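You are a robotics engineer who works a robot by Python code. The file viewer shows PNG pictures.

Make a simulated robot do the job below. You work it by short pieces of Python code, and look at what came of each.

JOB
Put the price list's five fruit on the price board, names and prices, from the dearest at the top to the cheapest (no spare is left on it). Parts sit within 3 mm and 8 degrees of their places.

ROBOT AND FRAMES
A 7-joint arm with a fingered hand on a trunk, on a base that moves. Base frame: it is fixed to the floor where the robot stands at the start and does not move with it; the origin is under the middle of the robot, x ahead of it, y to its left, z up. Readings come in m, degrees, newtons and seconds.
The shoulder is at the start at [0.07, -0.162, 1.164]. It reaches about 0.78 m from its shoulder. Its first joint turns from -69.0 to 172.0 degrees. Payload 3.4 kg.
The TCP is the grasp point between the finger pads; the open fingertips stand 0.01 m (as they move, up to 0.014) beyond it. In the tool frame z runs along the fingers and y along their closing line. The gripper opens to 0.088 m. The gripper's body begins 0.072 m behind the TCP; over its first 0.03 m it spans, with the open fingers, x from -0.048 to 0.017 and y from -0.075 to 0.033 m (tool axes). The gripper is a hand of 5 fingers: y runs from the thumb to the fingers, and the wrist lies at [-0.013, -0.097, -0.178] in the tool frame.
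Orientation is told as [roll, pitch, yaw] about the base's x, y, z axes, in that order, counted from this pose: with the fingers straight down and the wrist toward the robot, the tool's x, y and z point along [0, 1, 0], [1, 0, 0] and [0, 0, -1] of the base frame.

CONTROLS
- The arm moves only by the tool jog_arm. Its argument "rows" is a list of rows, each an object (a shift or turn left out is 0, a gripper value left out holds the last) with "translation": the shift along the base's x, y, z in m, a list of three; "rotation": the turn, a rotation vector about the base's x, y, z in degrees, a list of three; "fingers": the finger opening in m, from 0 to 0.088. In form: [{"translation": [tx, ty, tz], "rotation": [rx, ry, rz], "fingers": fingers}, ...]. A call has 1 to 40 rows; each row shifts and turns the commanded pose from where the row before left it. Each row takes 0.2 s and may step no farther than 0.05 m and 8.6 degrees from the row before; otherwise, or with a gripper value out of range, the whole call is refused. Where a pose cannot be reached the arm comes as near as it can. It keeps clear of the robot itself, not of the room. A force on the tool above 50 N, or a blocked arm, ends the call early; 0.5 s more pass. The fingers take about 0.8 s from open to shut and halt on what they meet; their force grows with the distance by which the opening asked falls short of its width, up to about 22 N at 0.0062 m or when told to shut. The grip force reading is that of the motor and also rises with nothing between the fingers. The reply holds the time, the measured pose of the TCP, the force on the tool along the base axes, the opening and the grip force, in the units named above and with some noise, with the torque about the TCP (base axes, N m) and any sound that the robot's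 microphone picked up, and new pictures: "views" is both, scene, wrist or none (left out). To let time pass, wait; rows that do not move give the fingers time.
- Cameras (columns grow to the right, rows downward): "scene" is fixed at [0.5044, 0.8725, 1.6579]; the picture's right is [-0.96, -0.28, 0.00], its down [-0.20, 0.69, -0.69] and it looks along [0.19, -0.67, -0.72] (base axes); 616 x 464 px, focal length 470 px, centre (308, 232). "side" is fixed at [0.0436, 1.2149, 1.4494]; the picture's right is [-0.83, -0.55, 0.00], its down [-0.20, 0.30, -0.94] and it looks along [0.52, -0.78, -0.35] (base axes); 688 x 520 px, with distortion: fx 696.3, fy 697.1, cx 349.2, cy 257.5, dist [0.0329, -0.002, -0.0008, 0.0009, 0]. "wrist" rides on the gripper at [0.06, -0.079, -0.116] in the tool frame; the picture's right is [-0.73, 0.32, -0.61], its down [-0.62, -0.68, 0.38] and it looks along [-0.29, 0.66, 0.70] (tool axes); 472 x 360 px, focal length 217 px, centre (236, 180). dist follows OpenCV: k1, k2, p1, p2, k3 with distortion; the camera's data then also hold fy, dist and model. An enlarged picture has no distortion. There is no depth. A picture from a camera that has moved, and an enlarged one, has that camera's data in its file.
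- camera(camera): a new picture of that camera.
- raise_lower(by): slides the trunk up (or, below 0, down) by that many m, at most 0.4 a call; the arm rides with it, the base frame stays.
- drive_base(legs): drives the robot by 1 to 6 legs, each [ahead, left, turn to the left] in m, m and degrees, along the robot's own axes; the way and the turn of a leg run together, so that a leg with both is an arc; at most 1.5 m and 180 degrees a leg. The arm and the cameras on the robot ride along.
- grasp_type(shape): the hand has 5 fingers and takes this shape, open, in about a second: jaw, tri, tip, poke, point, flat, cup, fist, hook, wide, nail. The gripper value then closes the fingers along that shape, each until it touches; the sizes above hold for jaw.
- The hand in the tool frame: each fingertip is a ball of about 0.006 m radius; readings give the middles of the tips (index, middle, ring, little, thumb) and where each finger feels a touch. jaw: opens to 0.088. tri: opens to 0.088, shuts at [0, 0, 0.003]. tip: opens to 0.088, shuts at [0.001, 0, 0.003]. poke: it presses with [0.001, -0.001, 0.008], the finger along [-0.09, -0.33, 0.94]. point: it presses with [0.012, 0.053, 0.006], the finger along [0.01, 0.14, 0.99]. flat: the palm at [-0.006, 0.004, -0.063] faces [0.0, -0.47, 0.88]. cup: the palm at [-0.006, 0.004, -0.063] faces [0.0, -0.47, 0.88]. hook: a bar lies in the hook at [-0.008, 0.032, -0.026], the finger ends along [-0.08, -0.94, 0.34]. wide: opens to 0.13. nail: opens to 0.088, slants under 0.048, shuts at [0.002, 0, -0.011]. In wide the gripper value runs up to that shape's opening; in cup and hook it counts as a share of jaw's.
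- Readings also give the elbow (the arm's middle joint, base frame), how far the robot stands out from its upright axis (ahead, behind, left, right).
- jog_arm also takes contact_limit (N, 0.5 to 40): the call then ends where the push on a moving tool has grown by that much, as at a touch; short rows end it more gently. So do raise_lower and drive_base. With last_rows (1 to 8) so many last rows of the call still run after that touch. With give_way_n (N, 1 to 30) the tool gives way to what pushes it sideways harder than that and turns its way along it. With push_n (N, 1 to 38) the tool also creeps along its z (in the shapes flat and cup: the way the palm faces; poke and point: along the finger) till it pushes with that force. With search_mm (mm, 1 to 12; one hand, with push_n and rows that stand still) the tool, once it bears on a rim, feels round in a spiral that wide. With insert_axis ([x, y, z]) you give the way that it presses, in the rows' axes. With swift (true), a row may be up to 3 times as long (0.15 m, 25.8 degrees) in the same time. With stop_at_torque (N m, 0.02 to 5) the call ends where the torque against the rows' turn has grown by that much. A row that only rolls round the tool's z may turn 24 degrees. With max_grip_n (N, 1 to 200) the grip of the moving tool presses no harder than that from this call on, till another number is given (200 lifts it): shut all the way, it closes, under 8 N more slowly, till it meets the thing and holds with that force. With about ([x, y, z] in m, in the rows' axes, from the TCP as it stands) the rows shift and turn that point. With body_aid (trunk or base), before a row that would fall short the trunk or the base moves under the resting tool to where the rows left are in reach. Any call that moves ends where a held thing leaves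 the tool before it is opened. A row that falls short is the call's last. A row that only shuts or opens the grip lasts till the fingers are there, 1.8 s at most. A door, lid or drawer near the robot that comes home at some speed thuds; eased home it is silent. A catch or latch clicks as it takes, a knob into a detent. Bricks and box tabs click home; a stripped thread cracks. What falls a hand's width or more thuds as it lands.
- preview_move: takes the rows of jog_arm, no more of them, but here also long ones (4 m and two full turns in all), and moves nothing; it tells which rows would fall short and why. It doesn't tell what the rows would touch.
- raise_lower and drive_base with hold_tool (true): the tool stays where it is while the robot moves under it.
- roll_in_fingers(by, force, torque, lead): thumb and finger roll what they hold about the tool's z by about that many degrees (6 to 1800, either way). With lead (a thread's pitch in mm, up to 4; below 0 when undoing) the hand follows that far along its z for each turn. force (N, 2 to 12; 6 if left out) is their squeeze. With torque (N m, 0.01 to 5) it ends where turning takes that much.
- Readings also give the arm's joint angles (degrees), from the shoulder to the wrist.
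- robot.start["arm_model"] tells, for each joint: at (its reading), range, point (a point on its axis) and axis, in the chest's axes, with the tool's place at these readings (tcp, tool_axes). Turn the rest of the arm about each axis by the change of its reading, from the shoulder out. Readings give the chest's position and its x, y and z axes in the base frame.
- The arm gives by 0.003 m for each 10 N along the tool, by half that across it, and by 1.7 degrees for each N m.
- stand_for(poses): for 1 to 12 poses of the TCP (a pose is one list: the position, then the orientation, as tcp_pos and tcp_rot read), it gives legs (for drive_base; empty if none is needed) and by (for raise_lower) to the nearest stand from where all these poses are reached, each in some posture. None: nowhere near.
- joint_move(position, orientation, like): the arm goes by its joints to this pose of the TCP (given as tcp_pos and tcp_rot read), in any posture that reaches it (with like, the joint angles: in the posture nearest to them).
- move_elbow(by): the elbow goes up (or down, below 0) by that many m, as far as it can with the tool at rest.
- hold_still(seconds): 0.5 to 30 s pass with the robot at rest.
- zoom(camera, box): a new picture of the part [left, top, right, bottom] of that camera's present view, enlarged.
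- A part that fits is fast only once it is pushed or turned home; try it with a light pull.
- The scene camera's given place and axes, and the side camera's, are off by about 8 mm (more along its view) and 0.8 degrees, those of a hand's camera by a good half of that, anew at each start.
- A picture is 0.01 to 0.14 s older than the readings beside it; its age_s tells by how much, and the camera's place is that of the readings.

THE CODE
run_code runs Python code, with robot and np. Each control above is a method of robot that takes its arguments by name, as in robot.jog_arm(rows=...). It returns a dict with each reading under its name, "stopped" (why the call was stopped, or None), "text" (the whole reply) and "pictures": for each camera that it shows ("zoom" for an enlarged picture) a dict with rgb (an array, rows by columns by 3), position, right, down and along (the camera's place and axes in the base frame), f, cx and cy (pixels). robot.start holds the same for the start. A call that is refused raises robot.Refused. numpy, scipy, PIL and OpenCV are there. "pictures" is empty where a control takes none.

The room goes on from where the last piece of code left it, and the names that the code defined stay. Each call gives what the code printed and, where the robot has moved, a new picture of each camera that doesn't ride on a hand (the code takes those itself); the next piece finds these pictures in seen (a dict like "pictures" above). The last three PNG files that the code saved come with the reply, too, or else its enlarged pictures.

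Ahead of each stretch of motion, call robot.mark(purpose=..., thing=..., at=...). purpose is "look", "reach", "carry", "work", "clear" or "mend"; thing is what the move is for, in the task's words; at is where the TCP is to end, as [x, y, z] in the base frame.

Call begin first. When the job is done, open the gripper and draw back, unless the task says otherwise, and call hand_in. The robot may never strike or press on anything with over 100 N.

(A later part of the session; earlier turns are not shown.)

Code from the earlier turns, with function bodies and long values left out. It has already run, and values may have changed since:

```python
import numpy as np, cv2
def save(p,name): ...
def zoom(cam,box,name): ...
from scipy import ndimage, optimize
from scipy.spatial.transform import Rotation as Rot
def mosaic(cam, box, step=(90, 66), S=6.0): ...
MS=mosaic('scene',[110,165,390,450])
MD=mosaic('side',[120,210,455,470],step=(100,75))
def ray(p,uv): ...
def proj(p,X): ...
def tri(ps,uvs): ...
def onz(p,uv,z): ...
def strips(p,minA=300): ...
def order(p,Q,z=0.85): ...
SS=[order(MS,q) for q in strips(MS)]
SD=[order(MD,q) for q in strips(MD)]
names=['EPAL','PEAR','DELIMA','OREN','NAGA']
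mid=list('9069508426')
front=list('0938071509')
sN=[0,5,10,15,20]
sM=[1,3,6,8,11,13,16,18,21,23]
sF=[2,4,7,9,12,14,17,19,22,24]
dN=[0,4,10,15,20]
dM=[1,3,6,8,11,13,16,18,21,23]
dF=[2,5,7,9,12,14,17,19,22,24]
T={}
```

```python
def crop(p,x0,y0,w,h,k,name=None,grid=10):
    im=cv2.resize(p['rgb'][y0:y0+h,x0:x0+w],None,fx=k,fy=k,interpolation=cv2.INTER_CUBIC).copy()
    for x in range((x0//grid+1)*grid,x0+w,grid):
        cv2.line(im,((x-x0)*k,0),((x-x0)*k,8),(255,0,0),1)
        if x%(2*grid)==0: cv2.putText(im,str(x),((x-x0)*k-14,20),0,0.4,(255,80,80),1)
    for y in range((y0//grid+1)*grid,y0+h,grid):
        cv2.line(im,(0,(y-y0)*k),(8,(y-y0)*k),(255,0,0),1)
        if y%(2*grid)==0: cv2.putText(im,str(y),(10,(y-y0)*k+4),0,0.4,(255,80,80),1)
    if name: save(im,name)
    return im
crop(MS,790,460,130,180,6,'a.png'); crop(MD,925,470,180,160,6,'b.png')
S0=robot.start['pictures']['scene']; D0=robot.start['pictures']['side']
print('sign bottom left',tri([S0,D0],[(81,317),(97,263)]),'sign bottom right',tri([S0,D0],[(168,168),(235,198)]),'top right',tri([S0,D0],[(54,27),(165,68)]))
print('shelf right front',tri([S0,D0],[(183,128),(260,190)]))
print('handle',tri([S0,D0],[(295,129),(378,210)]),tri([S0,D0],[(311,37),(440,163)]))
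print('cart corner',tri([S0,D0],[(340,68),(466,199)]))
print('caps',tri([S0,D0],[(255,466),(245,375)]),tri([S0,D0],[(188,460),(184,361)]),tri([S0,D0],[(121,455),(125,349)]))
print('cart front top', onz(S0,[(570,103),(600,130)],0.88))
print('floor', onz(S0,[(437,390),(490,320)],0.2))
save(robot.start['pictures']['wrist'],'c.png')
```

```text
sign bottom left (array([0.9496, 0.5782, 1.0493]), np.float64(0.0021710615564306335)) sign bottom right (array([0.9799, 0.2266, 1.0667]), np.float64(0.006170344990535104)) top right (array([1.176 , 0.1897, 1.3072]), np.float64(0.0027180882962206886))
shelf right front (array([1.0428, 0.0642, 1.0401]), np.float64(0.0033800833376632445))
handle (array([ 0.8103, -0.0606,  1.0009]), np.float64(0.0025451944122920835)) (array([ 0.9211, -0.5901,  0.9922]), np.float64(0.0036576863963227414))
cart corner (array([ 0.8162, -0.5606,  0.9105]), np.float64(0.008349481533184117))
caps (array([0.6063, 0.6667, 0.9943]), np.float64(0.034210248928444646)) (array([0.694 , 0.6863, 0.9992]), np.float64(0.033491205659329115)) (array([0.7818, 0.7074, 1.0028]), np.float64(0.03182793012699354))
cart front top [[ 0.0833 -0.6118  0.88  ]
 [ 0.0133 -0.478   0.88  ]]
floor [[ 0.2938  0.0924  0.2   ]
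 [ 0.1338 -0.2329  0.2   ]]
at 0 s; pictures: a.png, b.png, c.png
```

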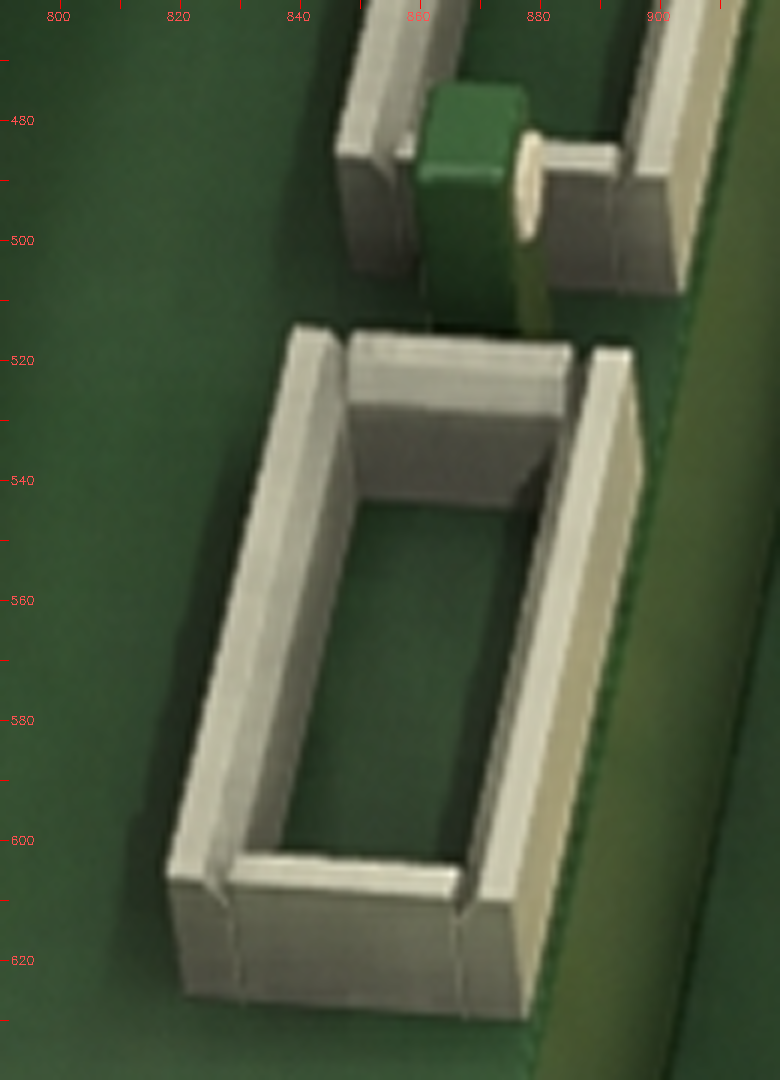

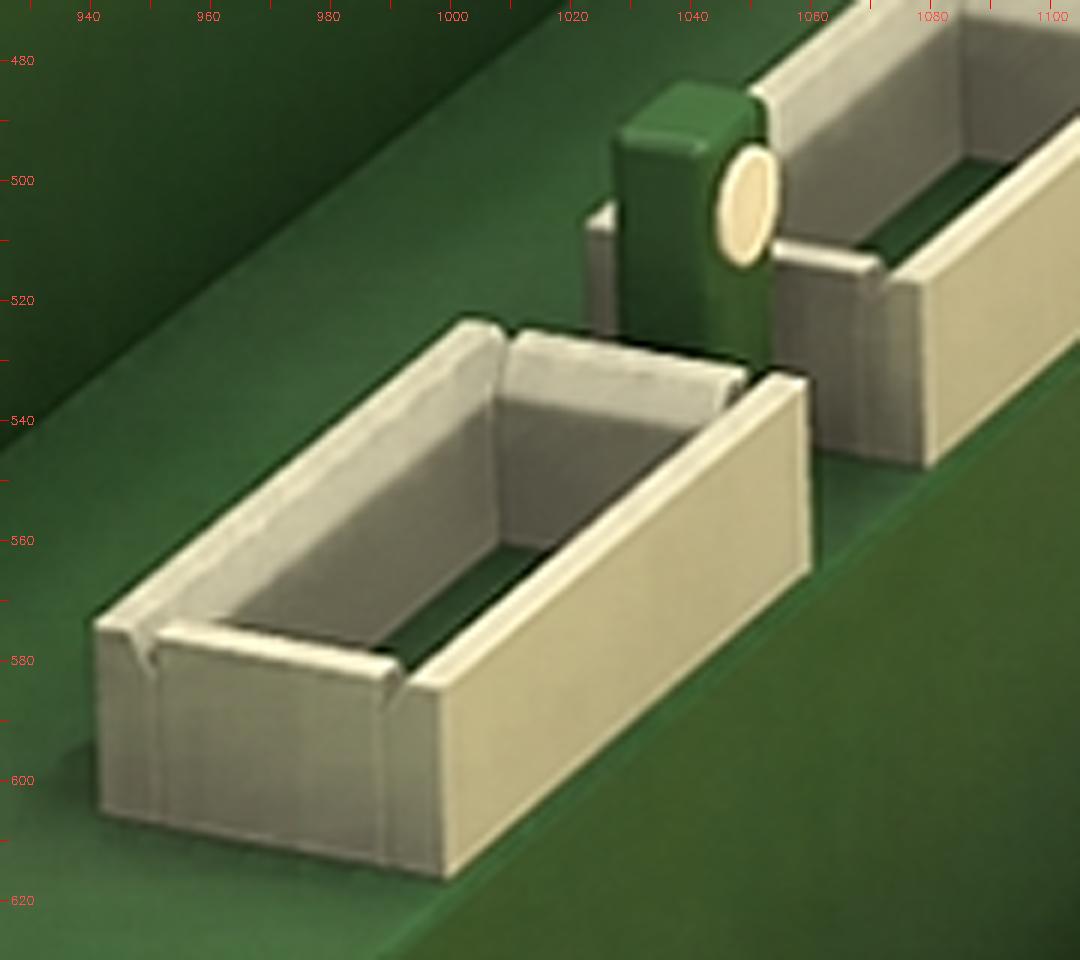

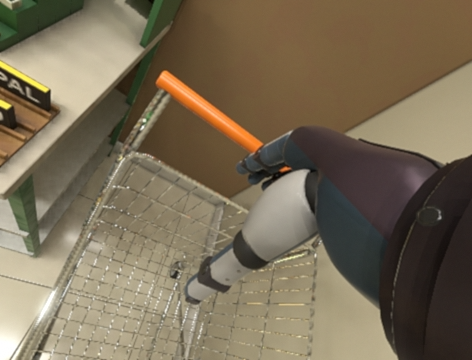

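```python
def corr(p,c):
    R=Rot.from_rotvec(c[3:6]).as_matrix(); q=dict(p)
    A=np.array([p['right'],p['down'],p['along']]).T; U,_,Vt=np.linalg.svd(A); A=U@Vt
    A=R@A; q['right'],q['down'],q['along']=A.T; q['position']=p['position']+c[:3]; return q
def frame(yaw): return np.array([np.cos(yaw),np.sin(yaw),0]),np.array([-np.sin(yaw),np.cos(yaw),0]),np.array([0,0,1.])
P0=dict(bx=0.7175,by=0.4345,bz=0.877,byaw=np.radians(11.3),d=0.048,h=0.036,hw=0.0102,hn=0.0537,hd=0.0207,rim=0.012,
        u1=-0.1165,u2=-0.1555,u3=-0.2175,u4=-0.2565,
        rx=0.6148,ry=0.0469,rz=0.9035,ryaw=np.radians(11.3),rp=0.055,rd=0.055,sl=0.0151,sw=0.004,snl=0.048,n0=0.02,npit=0.113)
def bpt(P,row,u,da=0,dz=0):
    a,b,z=frame(P['byaw']); return np.array([P['bx'],P['by'],P['bz']])+a*(row*P['d']+da)+b*u+z*(row*P['h']+dz)
def tile_c(P,k):
    a,b,z=frame(P['ryaw']); o=np.array([P['rx'],P['ry'],P['rz']])
    if k in names: return o+a*2*P['rd']+b*(P['n0']+names.index(k)*P['npit'])
    return o+a*P['rd']*(k[0]=='M')+b*P['rp']*int(k[1])
def strip_pts(P,k):
    a,b,z=frame(P['ryaw']); c=tile_c(P,k); L=P['snl'] if k in names else P['sl']
    return np.array([c+sa*L*b+sb*P['sw']*a for sa,sb in [(1,-1),(1,1),(-1,1),(-1,-1)]])
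a_,b_,_=frame(np.radians(11.3))
for nm,uv in dict(top_name_LF=((207,853),(191,402)),top_name_RF=((324,557),(421,275)),top_d1_LF=((363,457),(499,231)),top_d2_RF=((437,271),(645,152)),top_d3_LF=((448,240),(668,140)),top_d4_RF=((513,81),(798,67)),r1_d2_LF=((875,609.7),(998.5,584.5)),r1_d2_RF=((895.3,518),(1059.3,533)),r1_d2_LB=((818,606),(940.8,574.5)),r1_d2_RB=((839,514.2),(1002,523)),r1_d2_LFbot=((878,629.5),(999.3,616.3)),r1_d3_LF=((901,489.2),(1078.7,516.7)),r0_name_RF=((987,882),(1021,835))).items():
    X,e=tri([MS,MD],uv); print(nm,X@a_,X@b_,X[2],e)
```

```text
top_name_LF 0.9694622563922076 0.3390388357305469 1.0215196899689647 0.0013826259053860163
top_name_RF 0.9693438734290603 0.2321756469212903 1.0209529331533942 0.0011941444221183527
top_d1_LF 0.9694320280934129 0.19146147566254457 1.0209098955374145 0.0011995576329692304
top_d2_RF 0.9702451819558021 0.10674612357270491 1.01921328661548 0.0017387669833089773
top_d3_LF 0.9712381214507447 0.09091056592269016 1.0182233687004385 0.0019615143555794367
top_d4_RF 0.9701231734953615 0.008815526930795063 1.0187602367639887 0.0021031125900591394
r1_d2_LF 0.8263099602387038 0.14999671043809612 0.9119819605455798 0.0017059092459121043
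r1_d2_RF 0.826108148512979 0.10808718882395085 0.9119905565969452 0.0019447868840731996
r1_d2_LB 0.8461172286297773 0.14997639606883192 0.9118782471285807 0.0017540931404743958
r1_d2_RB 0.8462350433387099 0.10804026498086035 0.9120069358617767 0.001984850087614903
r1_d2_LFbot 0.826199693528182 0.1501534821345465 0.9014001615053944 0.0018326851147591073
r1_d3_LF 0.8262146025571075 0.09416743248782258 0.9118410611039673 0.0018805048759808277
r0_name_RF 0.7779624507186638 0.23339109819107468 0.8769474526923082 0.0014394460470511204
at 0 s; pictures: none, as the robot has not moved
```

```python
c0=a_*(0.7785+0.010)+b_*0.286
P0.update(bx=c0[0],by=c0[1],bz=0.8765,hw=0.010,hn=0.053,hd=0.021,u1=0.170-0.286,u2=0.129-0.286,u3=0.073-0.286,u4=0.032-0.286,rim=0.0105,n0=0.0205)
def board_edges(P):
    E=[]
    for r in range(5):
        groups=[(-P['hn'],P['hn']),(P['u2']-P['hd'],(P['u1'] if r==4 else P['u2'])+P['hd']),(P['u4']-P['hd'],P['u3']+P['hd'])]
        for g,(lo,hi) in enumerate(groups):
            hw=P['hw']
            E.append((r,g,'back',bpt(P,r,lo,hw),bpt(P,r,hi,hw)))
            E.append((r,g,'fronttop',bpt(P,r,lo,-hw),bpt(P,r,hi,-hw)))
            E.append((r,g,'frontbot',bpt(P,r,lo,-hw,-P['rim']),bpt(P,r,hi,-hw,-P['rim'])))
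            E.append((r,g,'right',bpt(P,r,lo,-hw*0.7),bpt(P,r,lo,hw*0.7)))
            E.append((r,g,'leftbot',bpt(P,r,hi,-hw,-P['rim']),bpt(P,r,hi,hw,-P['rim'])))
            E.append((r,g,'lefttop',bpt(P,r,hi,-hw*0.7),bpt(P,r,hi,hw*0.7)))
            E.append((r,g,'vLB',bpt(P,r,hi,hw),bpt(P,r,hi,hw,-P['rim'])))
            E.append((r,g,'vRF',bpt(P,r,lo,-hw),bpt(P,r,lo,-hw,-P['rim'])))
    return E
keys=list(P0)
def unpack(x): return dict(zip(keys,x[:len(keys)])),x[len(keys):len(keys)+6],x[len(keys)+6:len(keys)+12]
def lum(p): 
    im=p['rgb'].astype(np.float32); return cv2.GaussianBlur(im[...,0]*0.5+im[...,2]*0.5,(0,0),0.7)
LS,LD=lum(MS),lum(MD)
def find_edges(P,cs,cd,rng):
    obs=[]
    for ci,(p,L) in enumerate([(corr(MS,cs),LS),(corr(MD,cd),LD)]):
        for ei,(r,g,kind,A,B) in enumerate(board_edges(P)):
            if kind in('fronttop','lefttop'): continue
            if ci==1 and r==0 and g==0: continue
            if kind in('leftbot','vLB') and (g==2 or (g==1 and r==4)): continue
            if kind=='right' and g==0 and False: continue
            uv=proj(p,[A,B]); t=uv[1]-uv[0]; t/=np.linalg.norm(t); n=np.array([t[1],-t[0]])
            lo,hi=[(0,0),(P['u2'],P['u2']),(P['u4'],P['u3'])][g]
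            cen=proj(p,bpt(P,r,(lo+hi)/2,0,-0.005))[0]
            if n@(uv[0]-cen)<0: n=-n
            for s in np.linspace(0.2,0.8,5 if kind in('back','frontbot') else 3):
                o=uv[0]+(uv[1]-uv[0])*s; ts=np.arange(-rng,rng+0.01,0.25); pts=o+np.outer(ts,n)
                v=ndimage.map_coordinates(L,[pts[:,1]-0.5,pts[:,0]-0.5],order=1); gr=-np.gradient(v,0.25); gr=ndimage.gaussian_filter1d(gr,2)
                j=np.argmax(gr)
                if 1<j<len(ts)-2 and gr[j]>15: obs.append((ci,ei,pts[j]))
    return obs
def resid(x,obs,extra=None):
    P,cs,cd=unpack(x); cams=[corr(MS,cs),corr(MD,cd)]; R=[]
    for k,t in T.items():
        if k=='NAGA': 
            R.append((proj(cams[0],strip_pts(P,k))-t['s']).ravel()/0.4); continue
        X=strip_pts(P,k); R.append((proj(cams[0],X)-t['s']).ravel()/0.4); R.append((proj(cams[1],X)-t['d']).ravel()/0.4)
    E=board_edges(P); A=np.array([e[3] for e in E]); B=np.array([e[4] for e in E])
    for ci in (0,1):
        o=[q for q in obs if q[0]==ci]
        if not o: continue
        ei=np.array([q[1] for q in o]); pt=np.array([q[2] for q in o])
        a=proj(cams[ci],A)[ei]; b=proj(cams[ci],B)[ei]; t=(b-a)/np.linalg.norm(b-a,axis=1)[:,None]
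        R.append(((pt-a)[:,0]*t[:,1]-(pt-a)[:,1]*t[:,0])/0.5)
    sg=np.array([0.006]*3+[np.radians(0.5)]*3); R.append(cs/sg); R.append(cd/sg)
    if extra: R.append(extra(P,cs,cd))
    return np.concatenate(R)
x=np.r_[[P0[k] for k in keys],np.zeros(12)]
# first only the strips + manual points
man=[((4,'hn',1,-1),((207,853),(191,402))),((4,'hn',-1,-1),((324,557),(421,275))),((4,'u4',-1,-1),((513,81),(798,67))),((1,'u2',1,-1),((875,609.7),(998.5,584.5))),((1,'u2',-1,-1),((895.3,518),(1059.3,533))),((1,'u2',1,1),((818,606),(940.8,574.5))),((1,'u3',1,-1),((901,489.2),(1078.7,516.7))),((0,'hn',-1,-1),((987,882),(1021,835))),((4,'u1',1,-1),((363,457),(499,231)))]
def ex(P,cs,cd):
    cams=[corr(MS,cs),corr(MD,cd)]; R=[]
    for (r,k,s,f),uv in man:
        X=bpt(P,r,s*P['hn'] if k=='hn' else P[k]+s*P['hd'],f*P['hw'])
        for c,u in zip(cams,uv): R+=list((proj(c,X)[0]-u)/1.5)
    R.append((P['rim']-0.0105)/0.001)
    return np.array(R)
r=optimize.least_squares(resid,x,args=([],ex),x_scale=0.01,loss='soft_l1'); x=r.x
for rng in (5,3,2):
    obs=find_edges(*unpack(x),rng); r=optimize.least_squares(resid,x,args=(obs,),x_scale=0.01,loss='soft_l1'); x=r.x
    print(len(obs),np.median(abs(r.fun)),r.fun.std())
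P,cs,cd=unpack(x); print({k:round(float(v),5) for k,v in P.items()}); print(cs[:3],np.degrees(cs[3:]),cd[:3],np.degrees(cd[3:]),np.degrees([P['byaw'],P['ryaw']]))
def overlay(p,P,name,sc=1):
    im=p['rgb'].copy()
    for e in board_edges(P):
        uv=(proj(p,[e[3],e[4]])-0.5)*16; cv2.line(im,tuple(uv[0].astype(int)),tuple(uv[1].astype(int)),(255,0,0),1,cv2.LINE_AA,4)
    for k in T: cv2.polylines(im,[((proj(p,strip_pts(P,k))-0.5)*16).astype(np.int32)],True,(0,0,255),1,cv2.LINE_AA,4)
    return im
save(overlay(corr(MS,cs),P,'')[50:900,250:1600],'a.png')
```

```text
534 0.24125108096097858 0.6902637491158267
529 0.17809453931818098 0.4903322655782991
412 0.18252472194288732 0.49399437057243917
{'bx': 0.71369, 'by': 0.43569, 'bz': 0.88395, 'byaw': 0.19818, 'd': 0.04764, 'h': 0.03578, 'hw': 0.00995, 'hn': 0.05363, 'hd': 0.02081, 'rim': 0.01075, 'u1': 7.06663, 'u2': -0.15594, 'u3': 18.94205, 'u4': -0.25318, 'rx': 0.61326, 'ry': 0.04848, 'rz': 0.9109, 'ryaw': 0.19817, 'rp': 0.05461, 'rd': 0.05459, 'sl': 0.01501, 'sw': 0.00405, 'snl': 0.04778, 'n0': 0.02128, 'npit': 0.11219}
[-0.0015 -0.0013  0.0011] [-0.0949  0.0876  0.236 ] [ 0.0015  0.0013 -0.0011] [-0.4818  0.0912 -0.0854] [11.3549 11.3543]
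at 0 s; pictures: a.png
```

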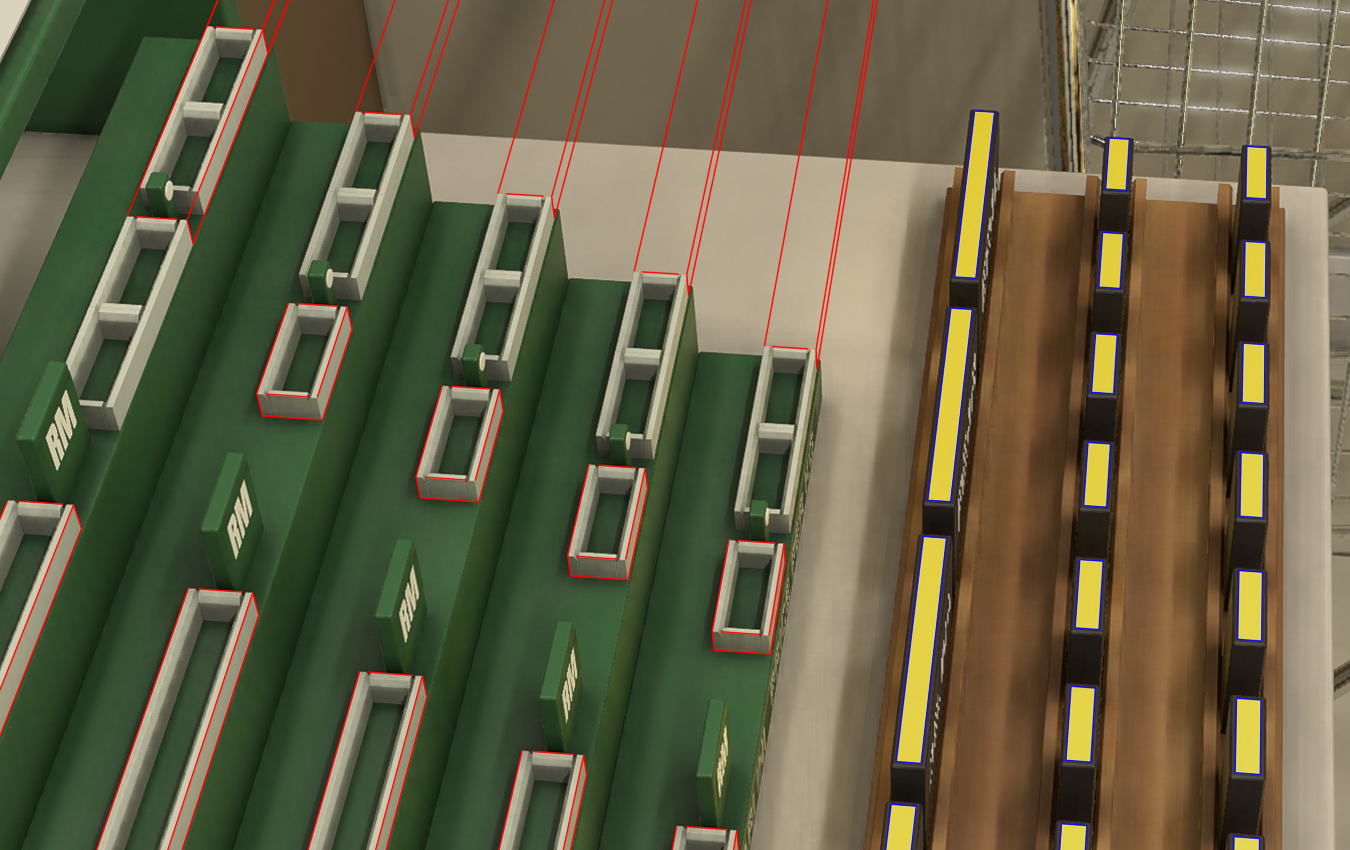

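```python
def ex2(P,cs,cd):
    return np.r_[ex(P,cs,cd)[:-1],(P['rp']-0.055)/1e-5,((P['u1']-P['u2'])-(P['u3']-P['u4']))/1e-4]
P['u1']=P['u2']+0.039; P['u3']=P['u4']+0.039
x=np.r_[[P[k] for k in keys],cs,cd]
for rng in (3,2,2):
    obs=find_edges(*unpack(x),rng); r=optimize.least_squares(resid,x,args=(obs,ex2),x_scale=0.01,loss='soft_l1'); x=r.x
    print(len(obs),np.median(abs(r.fun)),r.fun.std())
P,cs,cd=unpack(x); print({k:round(float(v),5) for k,v in P.items()}); print(cs[:3],np.degrees(cs[3:]),cd[:3],np.degrees(cd[3:]),np.degrees([P['byaw'],P['ryaw']]))
CS,CD=corr(MS,cs),corr(MD,cd)
save(overlay(CS,P,'')[50:900,250:1600],'a.png')
save(overlay(CD,P,'')[0:900,100:1500],'b.png')
A_,B_,Z_=frame(P['byaw'])
def ab(X): X=np.asarray(X); return np.stack([X@A_,X@B_,X[...,2]],-1)
for nm,uv in dict(tile_bottom_F9=((1455,1567),(1249,1428)),tile_top_F9=((1465,1492),(1246,1238)),rail=((1500,1635),(1259,1464)),rack_corner=((1527,1660),(1298,1529)),tablec=((1576,239),(2003,566)),RMtop=((950,823),(987,742)),RMtopR=((977,751),(1050,703))).items():
    X,e=tri([CS,CD],uv); print(nm,ab(X),e)
print('F9',ab(tile_c(P,'F9')),'NAGA',ab(tile_c(P,'NAGA')),'name0',ab(bpt(P,0,0)))
crop(MS,1430,1370,120,300,3,'c.png')
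```

```text
528 0.21109222814374107 0.4975111703705765
526 0.1910066604152405 0.49055918791362324
526 0.19554441169219672 0.4914757778486659
{'bx': 0.71687, 'by': 0.43127, 'bz': 0.87912, 'byaw': 0.19803, 'd': 0.04798, 'h': 0.03604, 'hw': 0.01003, 'hn': 0.054, 'hd': 0.02095, 'rim': 0.01084, 'u1': -0.11515, 'u2': -0.15705, 'u3': -0.21308, 'u4': -0.25498, 'rx': 0.61566, 'ry': 0.04128, 'rz': 0.90626, 'ryaw': 0.1981, 'rp': 0.055, 'rd': 0.05499, 'sl': 0.01512, 'sw': 0.00408, 'snl': 0.04813, 'n0': 0.02143, 'npit': 0.11301}
[ 0.0002 -0.0025  0.0019] [-0.0928  0.0873  0.2311] [-0.0002  0.0025 -0.0019] [-0.4824  0.0877 -0.0882] [11.3462 11.3505]
tile_bottom_F9 [0.6171 0.4302 0.8545] 0.00014346038917537022
tile_top_F9 [0.6177 0.4303 0.9063] 0.00013239901548317396
rail [0.605  0.451  0.8621] 0.0004925042743065939
rack_corner [0.5958 0.4511 0.8467] 1.7531855424162535e-06
tablec [ 0.5784 -0.1379  0.8472] 0.00041676123770369487
RMtop [0.7892 0.2246 0.9052] 0.00041311473134536796
RMtopR [0.7844 0.1945 0.9048] 5.4117441160369083e-05
F9 [0.6117 0.4143 0.9063] NAGA [0.7217 0.3928 0.9063] name0 [0.7877 0.2818 0.8791]
at 0 s; pictures: a.png, b.png, c.png
```

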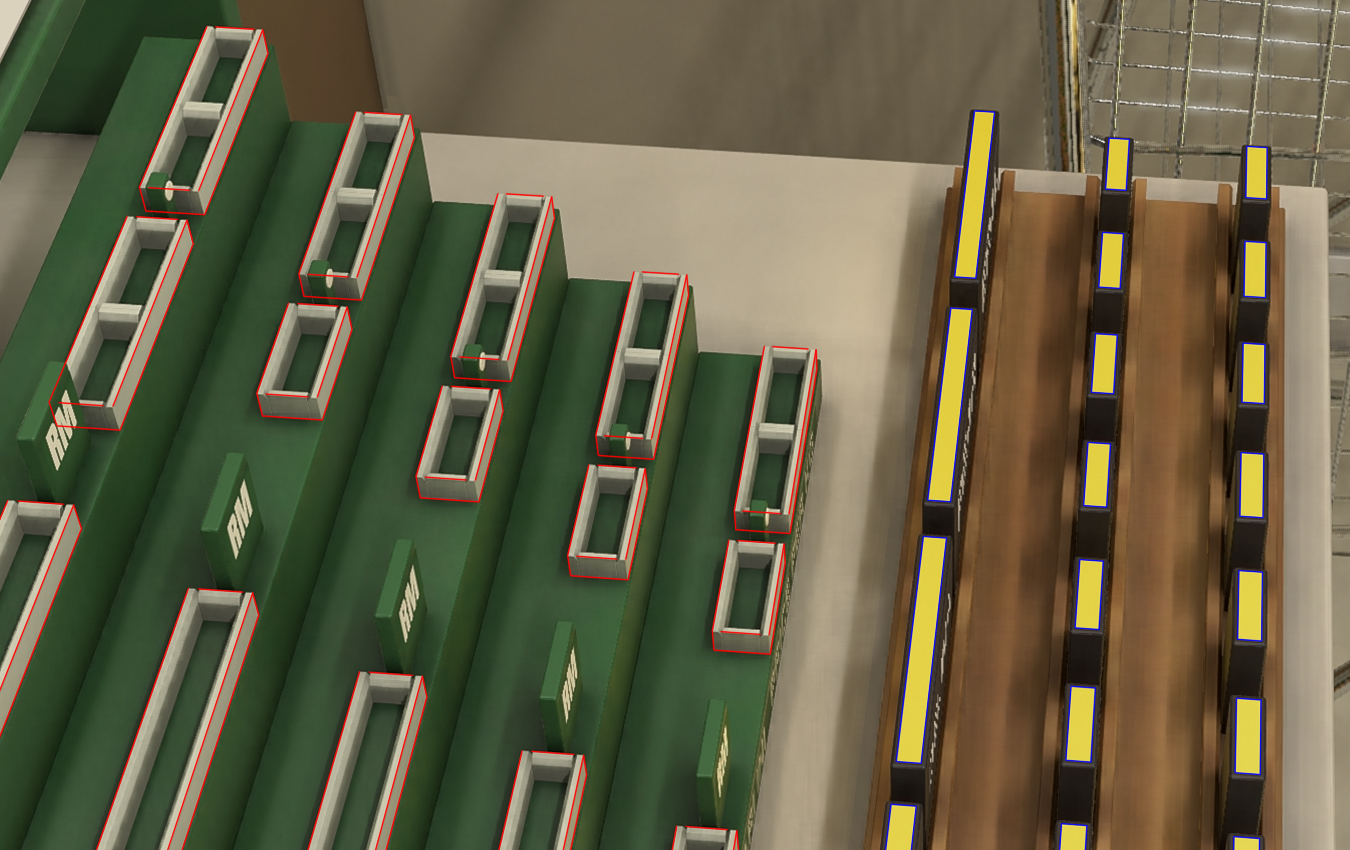

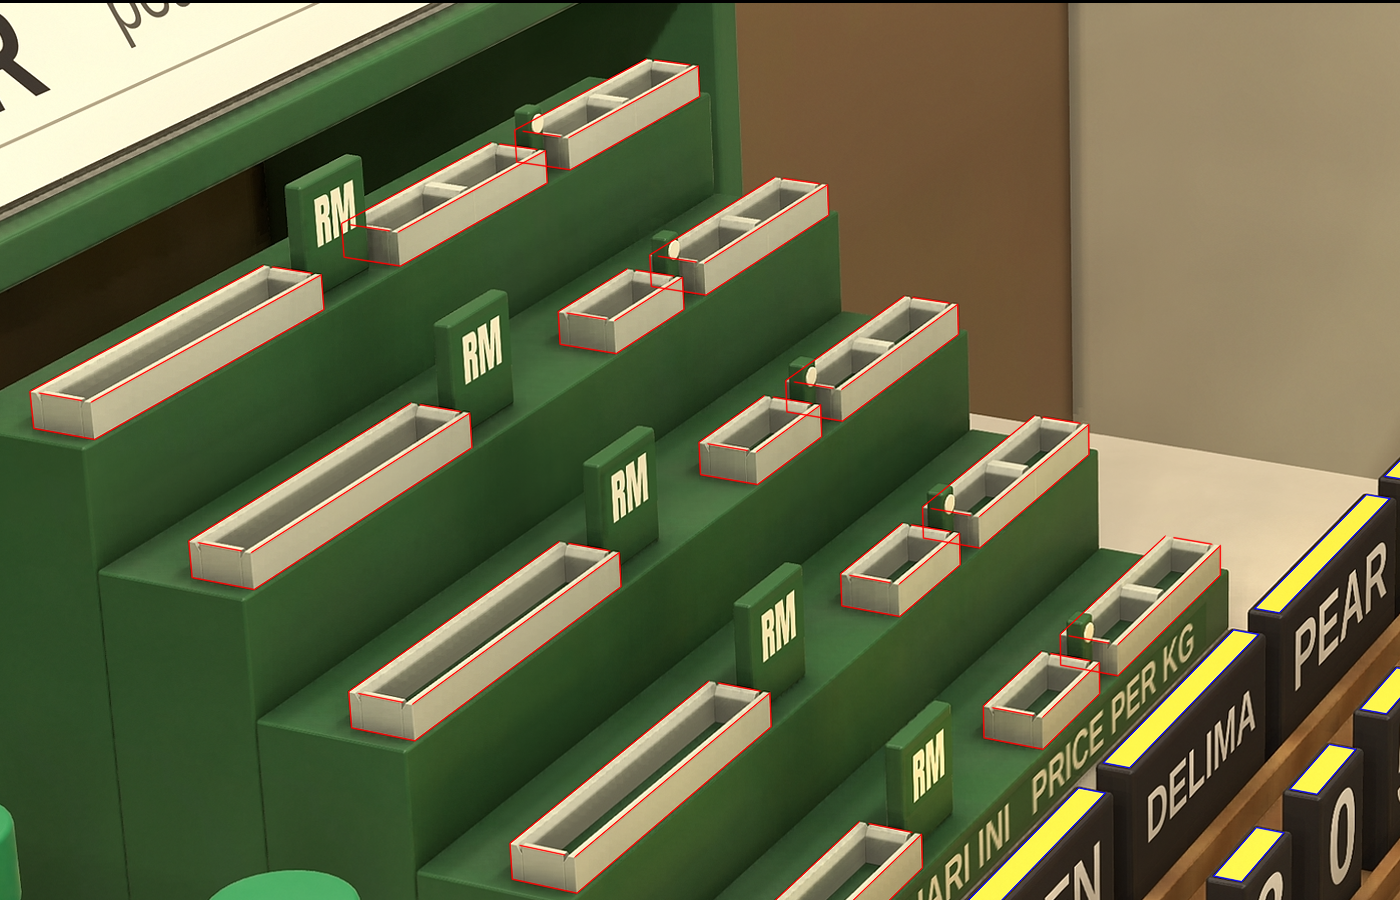

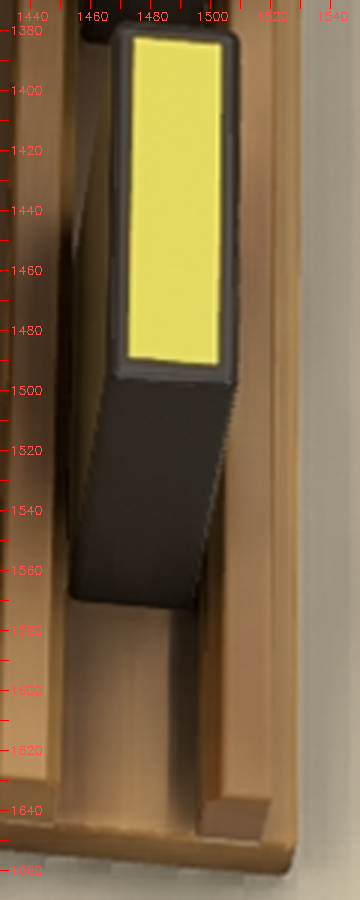

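```python
AM=robot.start['arm_model']; q0=np.array(AM['at']); RG=np.array(AM['range']); PT=np.array(AM['point']); AX=np.array(AM['axis']); AX/=np.linalg.norm(AX,axis=1)[:,None]
R0=np.array([[0,1,0],[1,0,0],[0,0,-1.]]).T
print(np.array(AM['tool_axes']))
def fk(q,full=False):
    R=np.eye(3); t=np.zeros(3); pts=[]; axs=[]
    for i in range(7):
        p=R@PT[i]+t; ax=R@AX[i]; pts.append(p); axs.append(ax)
        Ri=Rot.from_rotvec(ax*np.radians(q[i]-q0[i])).as_matrix(); R=Ri@R; t=Ri@(t-p)+p
    tcp=R@np.array(AM['tcp'])+t; Rt=R@np.array(AM['tool_axes']).T
    return (tcp,Rt,np.array(pts),np.array(axs)) if full else (tcp,Rt)
def ik(p,Rt,qi,it=60):
    q=qi.copy(); midq=RG.mean(1); half=(RG[:,1]-RG[:,0])/2
    for k in range(it):
        t,R,pts,axs=fk(q,True); e=np.r_[p-t,0.3*Rot.from_matrix(Rt@R.T).as_rotvec()]
        J=np.vstack([np.cross(axs,t-pts).T,0.3*axs.T]); Jp=J.T@np.linalg.inv(J@J.T+1e-4*np.eye(6))
        s=(q-midq)/half; g=-(s**7)*0.15 if k<it-10 else np.zeros(7)
        dq=Jp@e+(np.eye(7)-np.linalg.pinv(J)@J)@g; dq*=min(1,0.3/max(abs(dq).max(),1e-9))
        q=np.clip(q+np.degrees(dq),RG[:,0],RG[:,1])
    return q,np.linalg.norm(e),np.minimum(q-RG[:,0],RG[:,1]-q).min()
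def W(a,b,z): return A_*a+B_*b+Z_*z
corn=[(0.612,-0.081,0.892),(0.612,0.414,0.892),(0.612,0.414,0.96),(0.722,0.393,0.892),(0.722,-0.06,0.892),(0.788,0.027,0.91),(0.98,0.282,1.05),(0.98,0.282,1.09),(0.98,0.027,1.05),(0.98,0.027,1.09)]
poses=[list(W(*c))+[0,0,11.35] for c in corn]
r=robot.stand_for(poses=[[float(v) for v in p] for p in poses]); print(r['text'])
Rw=Rot.from_euler('z',0).as_matrix()@R0
import itertools,time
t0=time.time()
for sa,sb,zc in itertools.product([0.22,0.26,0.30],[0.25,0.33],[1.16,1.26,1.36]):
    res=[ik(np.array([c[0]-sa,c[1]-sb,c[2]-zc]),Rw,q0,40) for c in corn]
    print(sa,sb,zc,' '.join('%3d'%(m if e<0.002 else -e*1000) for q,e,m in res))
print(time.time()-t0)
```

```text
[[ 0.0005  1.     -0.0024]
 [ 1.     -0.0005  0.0006]
 [ 0.0006 -0.0024 -1.    ]]
legs: [[0.225, 0.225, 0.0], [0.0, 0.0, 60.0]]
by: 0.1
0.22 0.25 1.16  16   6   8  13  32  26 -52 -58 -83 -83
0.22 0.25 1.26   6   6   6  14  23  26 -58 -46 -88 -85
0.22 0.25 1.36   1   8   5  11  14  17 -80 -68 -72 -80
0.22 0.33 1.16  21  10  13  13  20  32 -37 -43 -130 -129
0.22 0.33 1.26  23   6   9  14  29  37 -35 -34 -141 -136
0.22 0.33 1.36  15   7   5  12  35  31 -61 -37 -134 -125
0.26 0.25 1.16   9   2   5  12  27  22 -15 -20   3 -11
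0.26 0.25 1.26 -18   2   2  11  17  20 -14 -12   7   6
0.26 0.25 1.36  -9   3   2  13   7   9 -33 -22 -41   2
0.26 0.33 1.16  23   9  13  12  23  30  19   9 -98 -104
0.26 0.33 1.26  12   3   7  11  33  29  26  24 -81 -83
0.26 0.33 1.36  12   3   2  10  22  19  -6  19 -52 -52
0.3 0.25 1.16   3  -5   1  11  19  19  16  14  19  16
0.3 0.25 1.26 -63  -9  -7   8  10  15  23  20  24  23
0.3 0.25 1.36 -128   0  -7  12   1   3  20  23  25  25
0.3 0.33 1.16  18   5   8  11  26  29  18  16   3   1
0.3 0.33 1.26  10   0   4   8  24  23  24  22   6   6
0.3 0.33 1.36 -61  -2   0   8  15  11  33  29   1   5
4.128016471862793
at 0 s; pictures: scene, side
```

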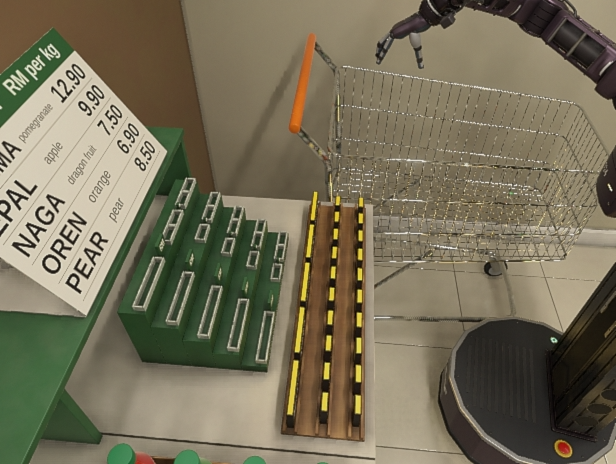

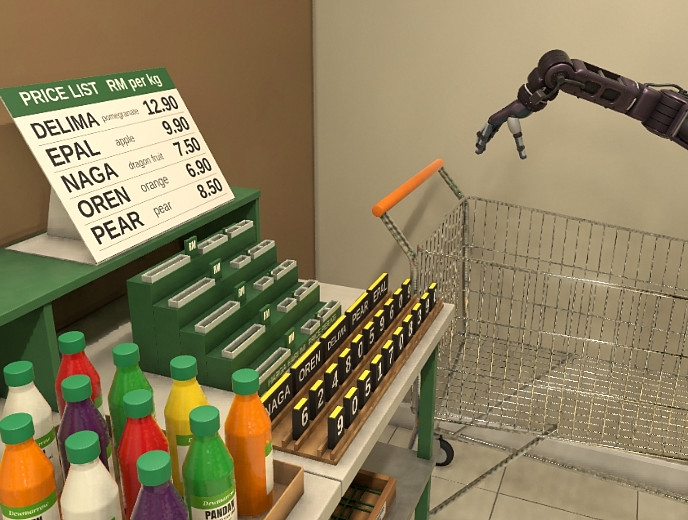

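```python
def rodr(ax,th):
    K=np.zeros(ax.shape[:-1]+(3,3)); K[...,0,1]=-ax[...,2];K[...,0,2]=ax[...,1];K[...,1,0]=ax[...,2];K[...,1,2]=-ax[...,0];K[...,2,0]=-ax[...,1];K[...,2,1]=ax[...,0]
    return np.eye(3)+np.sin(th)[:,None,None]*K+(1-np.cos(th))[:,None,None]*(K@K)
def fkb(Q):
    N=len(Q); R=np.tile(np.eye(3),(N,1,1)); t=np.zeros((N,3)); pts=[];axs=[]
    for i in range(7):
        p=R@PT[i]+t; ax=R@AX[i]; pts.append(p); axs.append(ax)
        Ri=rodr(ax,np.radians(Q[:,i]-q0[i])); R=Ri@R; t=np.einsum('nij,nj->ni',Ri,t-p)+p
    return R@np.array(AM['tcp'])+t,R@np.array(AM['tool_axes']).T,np.stack(pts,1),np.stack(axs,1)
def ikb(Pp,Rt,Q,it=80):
    Q=Q.copy()
    for k in range(it):
        t,R,pts,axs=fkb(Q); e=np.c_[Pp-t,0.3*Rot.from_matrix(Rt@R.transpose(0,2,1)).as_rotvec()]
        J=np.concatenate([np.cross(axs,t[:,None]-pts),0.3*axs],2).transpose(0,2,1)
        Jp=J.transpose(0,2,1)@np.linalg.inv(J@J.transpose(0,2,1)+2e-5*np.eye(6))
        g=(np.exp(-(Q-RG[:,0])/10)-np.exp(-(RG[:,1]-Q)/10)); g=g/np.maximum(abs(g).max(1,keepdims=True),0.05)*(0.12 if k<it-12 else 0)
        dq=np.einsum('nij,nj->ni',Jp,e)+g-np.einsum('nij,nj->ni',Jp@J,g); dq*=np.minimum(1,0.25/np.maximum(abs(dq).max(1),1e-9))[:,None]
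        Q=Q+np.degrees(dq)
    return Q,np.linalg.norm(e,axis=1),np.minimum(Q-RG[:,0],RG[:,1]-Q),pts
C=np.array(corn); stands=list(itertools.product([0.22,0.25,0.28],[0.1,0.16,0.22,0.28,0.34],[0,15,30,45,60],[1.16,1.22,1.28,1.34]))
Pp=[];Rt=[]
for sa,sb,hd,zc in stands:
    Rz=Rot.from_euler('z',-hd,degrees=True).as_matrix()
    for c in C: Pp.append(Rz@(c-[sa,sb,zc])); Rt.append(Rz@R0)
Q,e,m,pts=ikb(np.array(Pp),np.array(Rt),np.tile(q0,(len(Pp),1)))
sc=np.where(e<0.002,m.min(1),-e*1000-20).reshape(len(stands),-1); jm=m.argmin(1).reshape(len(stands),-1)
for i in np.argsort(-sc.min(1))[:25]: print(stands[i],sc[i].round().astype(int),jm[i]+1)
```

```text
(0.28, 0.28, 15, 1.16) [11 11 12 13 23 24 22 20 15 12] [4 2 4 6 4 4 6 6 7 7]
(0.22, 0.22, 30, 1.16) [ 9 10 13 12 24 28 21 18 12  9] [4 3 3 6 4 4 6 6 7 7]
(0.22, 0.22, 30, 1.22) [13  8 10 12 19 23 25 22 15 13] [2 3 3 6 5 5 6 6 7 7]
(0.25, 0.22, 15, 1.22) [10  8 10 14 15 22 25 22 21 19] [4 6 2 6 5 5 6 6 7 7]
(0.25, 0.22, 30, 1.22) [ 7  7 11 10 17 18 23 21 24 22] [2 3 3 6 5 5 6 6 7 7]
(0.25, 0.28, 15, 1.22) [20  8 13 13 24 27 26 24  9  7] [4 6 6 6 5 5 6 6 7 7]
(0.28, 0.28, 15, 1.22) [17  7 11 11 20 22 25 23 19 16] [4 6 2 6 5 5 6 6 7 7]
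(0.22, 0.16, 30, 1.22) [ 6 10 12 14 11 20 24 21 26 24] [4 6 6 6 5 5 6 6 7 7]
(0.25, 0.22, 30, 1.16) [ 6 10 14 11 19 21 20 17 20 17] [4 3 3 6 4 4 6 6 7 6]
(0.25, 0.28, 30, 1.16) [ 7  6  5  8 25 27 20 17  8  6] [2 3 4 6 2 4 6 6 7 7]
(0.28, 0.22, 15, 1.22) [ 7  5  6 12 10 18 24 22 29 26] [4 2 2 6 5 5 6 6 6 6]
(0.25, 0.22, 15, 1.16) [ 4 10 12 15 20 23 21 17 18 14] [4 2 2 6 4 6 6 6 7 7]
(0.28, 0.28, 0, 1.16) [12  3  6 16 27 28 22 19  7  4] [4 2 2 6 4 6 6 6 7 7]
(0.25, 0.28, 30, 1.22) [10  3  6  8 27 23 24 21 11  9] [2 3 3 6 5 5 6 6 7 7]
(0.25, 0.28, 15, 1.16) [15 12 16 14 29 28 23 20  6  3] [4 6 4 6 4 6 6 6 7 7]
(0.28, 0.34, 15, 1.22) [26  3  3  8 33 30 26 24  4  3] [2 3 4 6 5 5 6 6 7 7]
(0.25, 0.16, 30, 1.22) [ 3  9 12 12  8 16 22 20 26 22] [4 6 6 6 5 5 6 6 6 6]
(0.22, 0.22, 30, 1.28) [ 6  6  8 13  3 11 29 26 17 16] [3 6 3 6 5 5 6 6 7 7]
(0.28, 0.28, 30, 1.22) [ 5  2  5  5 23 20 21 19 18 16] [2 3 4 6 2 5 6 6 7 7]
(0.28, 0.22, 30, 1.22) [ 2  7 12  9 16 13 21 19 24 19] [2 3 3 6 5 5 6 6 6 6]
(0.28, 0.28, 0, 1.22) [14  2  3 13 26 26 25 24 11  9] [5 2 2 6 5 5 2 6 7 7]
(0.28, 0.28, 30, 1.16) [ 2  6  2  7 20 21 18 15 15 12] [2 4 4 6 2 4 6 6 7 7]
(0.28, 0.22, 30, 1.16) [ 2 11 15 10 13 15 18 16 17 13] [2 3 4 6 4 4 6 6 6 6]
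(0.25, 0.28, 30, 1.28) [ 9  2  3  8  7  7 28 25 13 12] [2 6 3 6 3 5 6 6 7 7]
(0.25, 0.28, 15, 1.28) [ 1  5  9 12  3 18 30 28 10  9] [3 6 6 6 5 5 6 6 7 7]
at 0 s; pictures: none, as the robot has not moved
```

```python
tgt=W(0.27,0.265,0)[:2]-np.array([0.002,-0.002]); th=np.radians(11.35+17)
V=np.array([[np.sin(th)/th,-(1-np.cos(th))/th],[(1-np.cos(th))/th,np.sin(th)/th]]); leg=np.linalg.solve(V,tgt); print(tgt,leg)
robot.mark(purpose='reach',thing='OREN name tile',at=[float(v) for v in tile_c(P,'OREN')-[0,0,0.014]])
r=robot.grasp_type(shape='tri'); print(r['text'])
r=robot.drive_base(legs=[[float(leg[0]),float(leg[1]),float(np.degrees(th))]]); print(r['text'])
w=robot.camera(camera='wrist'); print(w['text']); W1=w['pictures']['wrist']; save(cv2.resize(W1['rgb'],None,fx=2,fy=2,interpolation=cv2.INTER_CUBIC),'a.png'); last=r
```

```text
[0.2106 0.3149] [0.2842 0.2564]
t: 0.9
tcp_pos: [0.5843, -0.2201, 1.1385]
tcp_rot: [0.1, 0.1, 0.0]
ft_force: [0.0, 0.2, -0.3]
torque: [0.01, -0.02, -0.02]
gripper_width: 0.0863
grip_force: 0.0
shape: tri
fingertips: [[0.0065, 0.0489, 0.0021], [-0.0071, 0.0504, 0.0025], [-0.0207, -0.0056, -0.0418], [-0.0313, -0.007, -0.0462], [-0.0001, -0.0496, 0.001]]
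joint angles: [105.2, 48.7, -82.3, 88.5, -104.1, 80.9, -140.0]
elbow: [0.2849, -0.3725, 1.2258]
trunk travel left (down, up): [-0.65, 0.29]
robot x, y, heading: [0.0039, -0.0036, 0.1]
stands out: [0.648, 0.261, 0.261, 0.445]
chest position: [0.0013, -0.0024, 1.1636]
chest axes: [[1.0, 0.0, -0.0009], [0.0, 1.0, 0.0018], [0.0009, -0.0018, 1.0]]
t: 3.7
tcp_pos: [0.8253, 0.3968, 1.1378]
tcp_rot: [0.1, 0.0, 28.5]
ft_force: [0.6, 0.6, -0.3]
torque: [0.0, 0.0, 0.02]
gripper_width: 0.0863
grip_force: 0.1
shape: tri
fingertips: [[0.0065, 0.0489, 0.0021], [-0.0071, 0.0504, 0.0025], [-0.0207, -0.0064, -0.0457], [-0.0309, -0.0066, -0.0512], [-0.0001, -0.0496, 0.001]]
joint angles: [105.1, 48.6, -82.4, 88.5, -104.2, 80.8, -139.9]
elbow: [0.6376, 0.1194, 1.2278]
trunk travel left (down, up): [-0.65, 0.29]
robot x, y, heading: [0.2039, 0.3089, 28.3]
stands out: [0.649, 0.261, 0.261, 0.444]
chest position: [0.2087, 0.3111, 1.1637]
chest axes: [[0.8794, 0.4761, -0.0012], [-0.4761, 0.8794, 0.0015], [0.0018, -0.0007, 1.0]]
taken
at 4 s; pictures: scene, side, a.png
```

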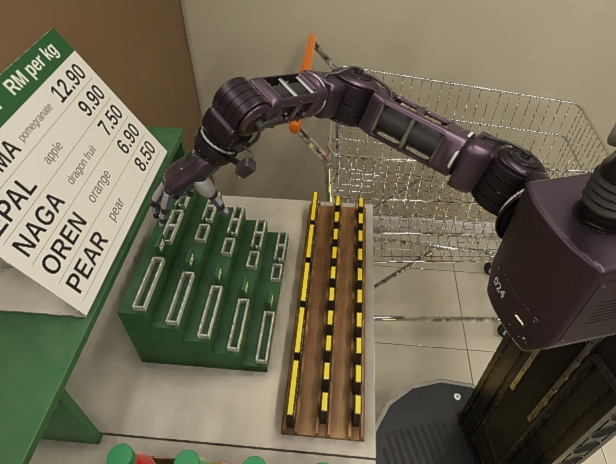

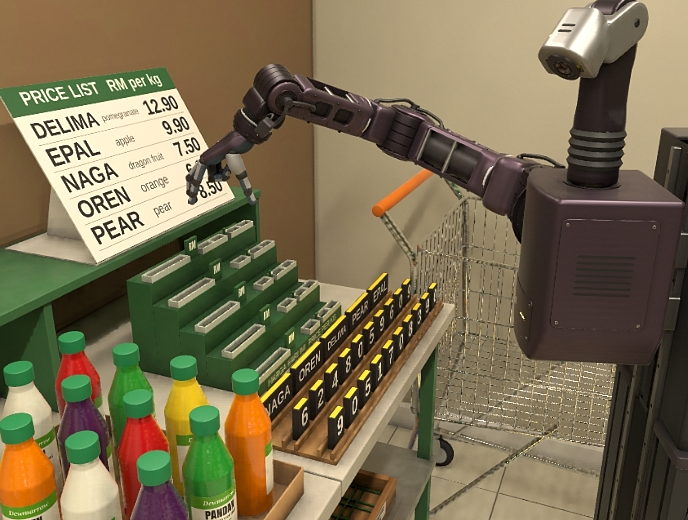

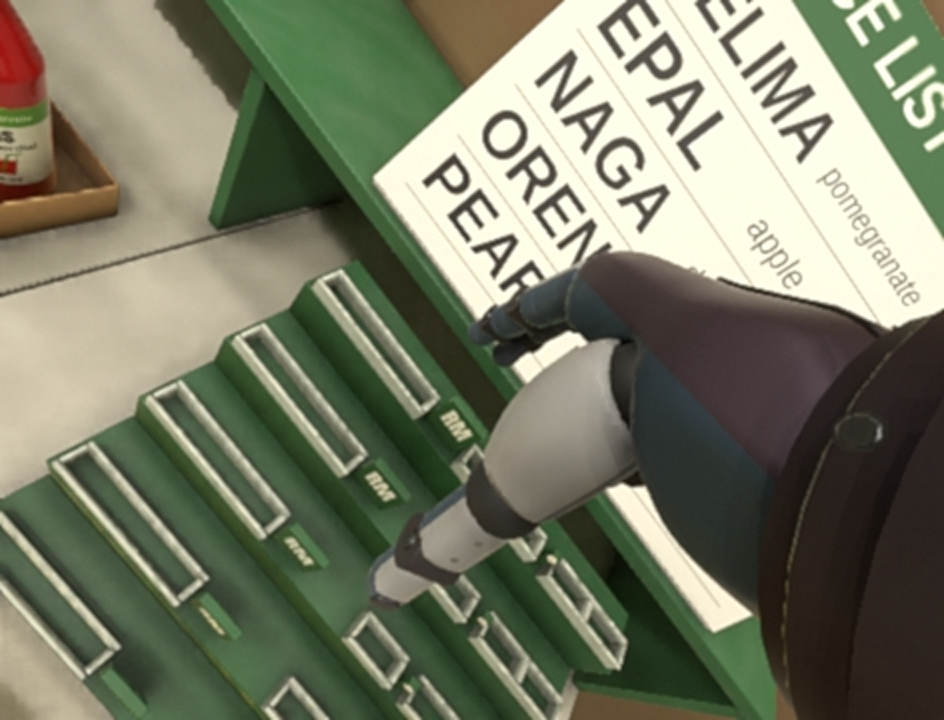

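```python
def toolR(r): return Rot.from_euler('xyz',r['tcp_rot'],degrees=True).as_matrix()@R0
def tips(r): return np.array(r['tcp_pos'])+np.array(r['fingertips'])@toolR(r).T
def look(cam,X,mag=6):
    b=robot.start['pictures'][cam]; c=cs if cam=='scene' else cd
    u,v=proj(corr(b,c),X)[0]; H,Wd=b['rgb'].shape[:2]; w,h=Wd/mag,H/mag
    x0=float(np.clip(u-w/2,0,Wd-w)); y0=float(np.clip(v-h/2,0,H-h))
    p=robot.zoom(camera=cam,box=[x0,y0,x0+w,y0+h])['pictures']['zoom']; p=corr(p,c); p['cam']=cam; return p
def draw(p,pts,rad=0.006,k=2,col=(255,0,0)):
    im=cv2.resize(p['rgb'],None,fx=k,fy=k,interpolation=cv2.INTER_CUBIC).copy()
    for X in np.atleast_2d(pts):
        u=proj(p,X)[0]*k; rr=p['f']*k*rad/((X-p['position'])@p['along'])
        cv2.circle(im,(int(u[0]*16-8),int(u[1]*16-8)),int(rr*16),col,1,cv2.LINE_AA,4)
    return im
tp=tips(last); CAL=[]
ps=look('scene',np.array(last['tcp_pos'])+[0,0,0.02]); pd=look('side',np.array(last['tcp_pos'])+[0,0,0.02]); CAL.append((last,ps,pd))
save(draw(ps,tp),'a.png'); save(draw(pd,tp),'b.png')
```

```text
at 4 s; pictures: a.png, b.png
```

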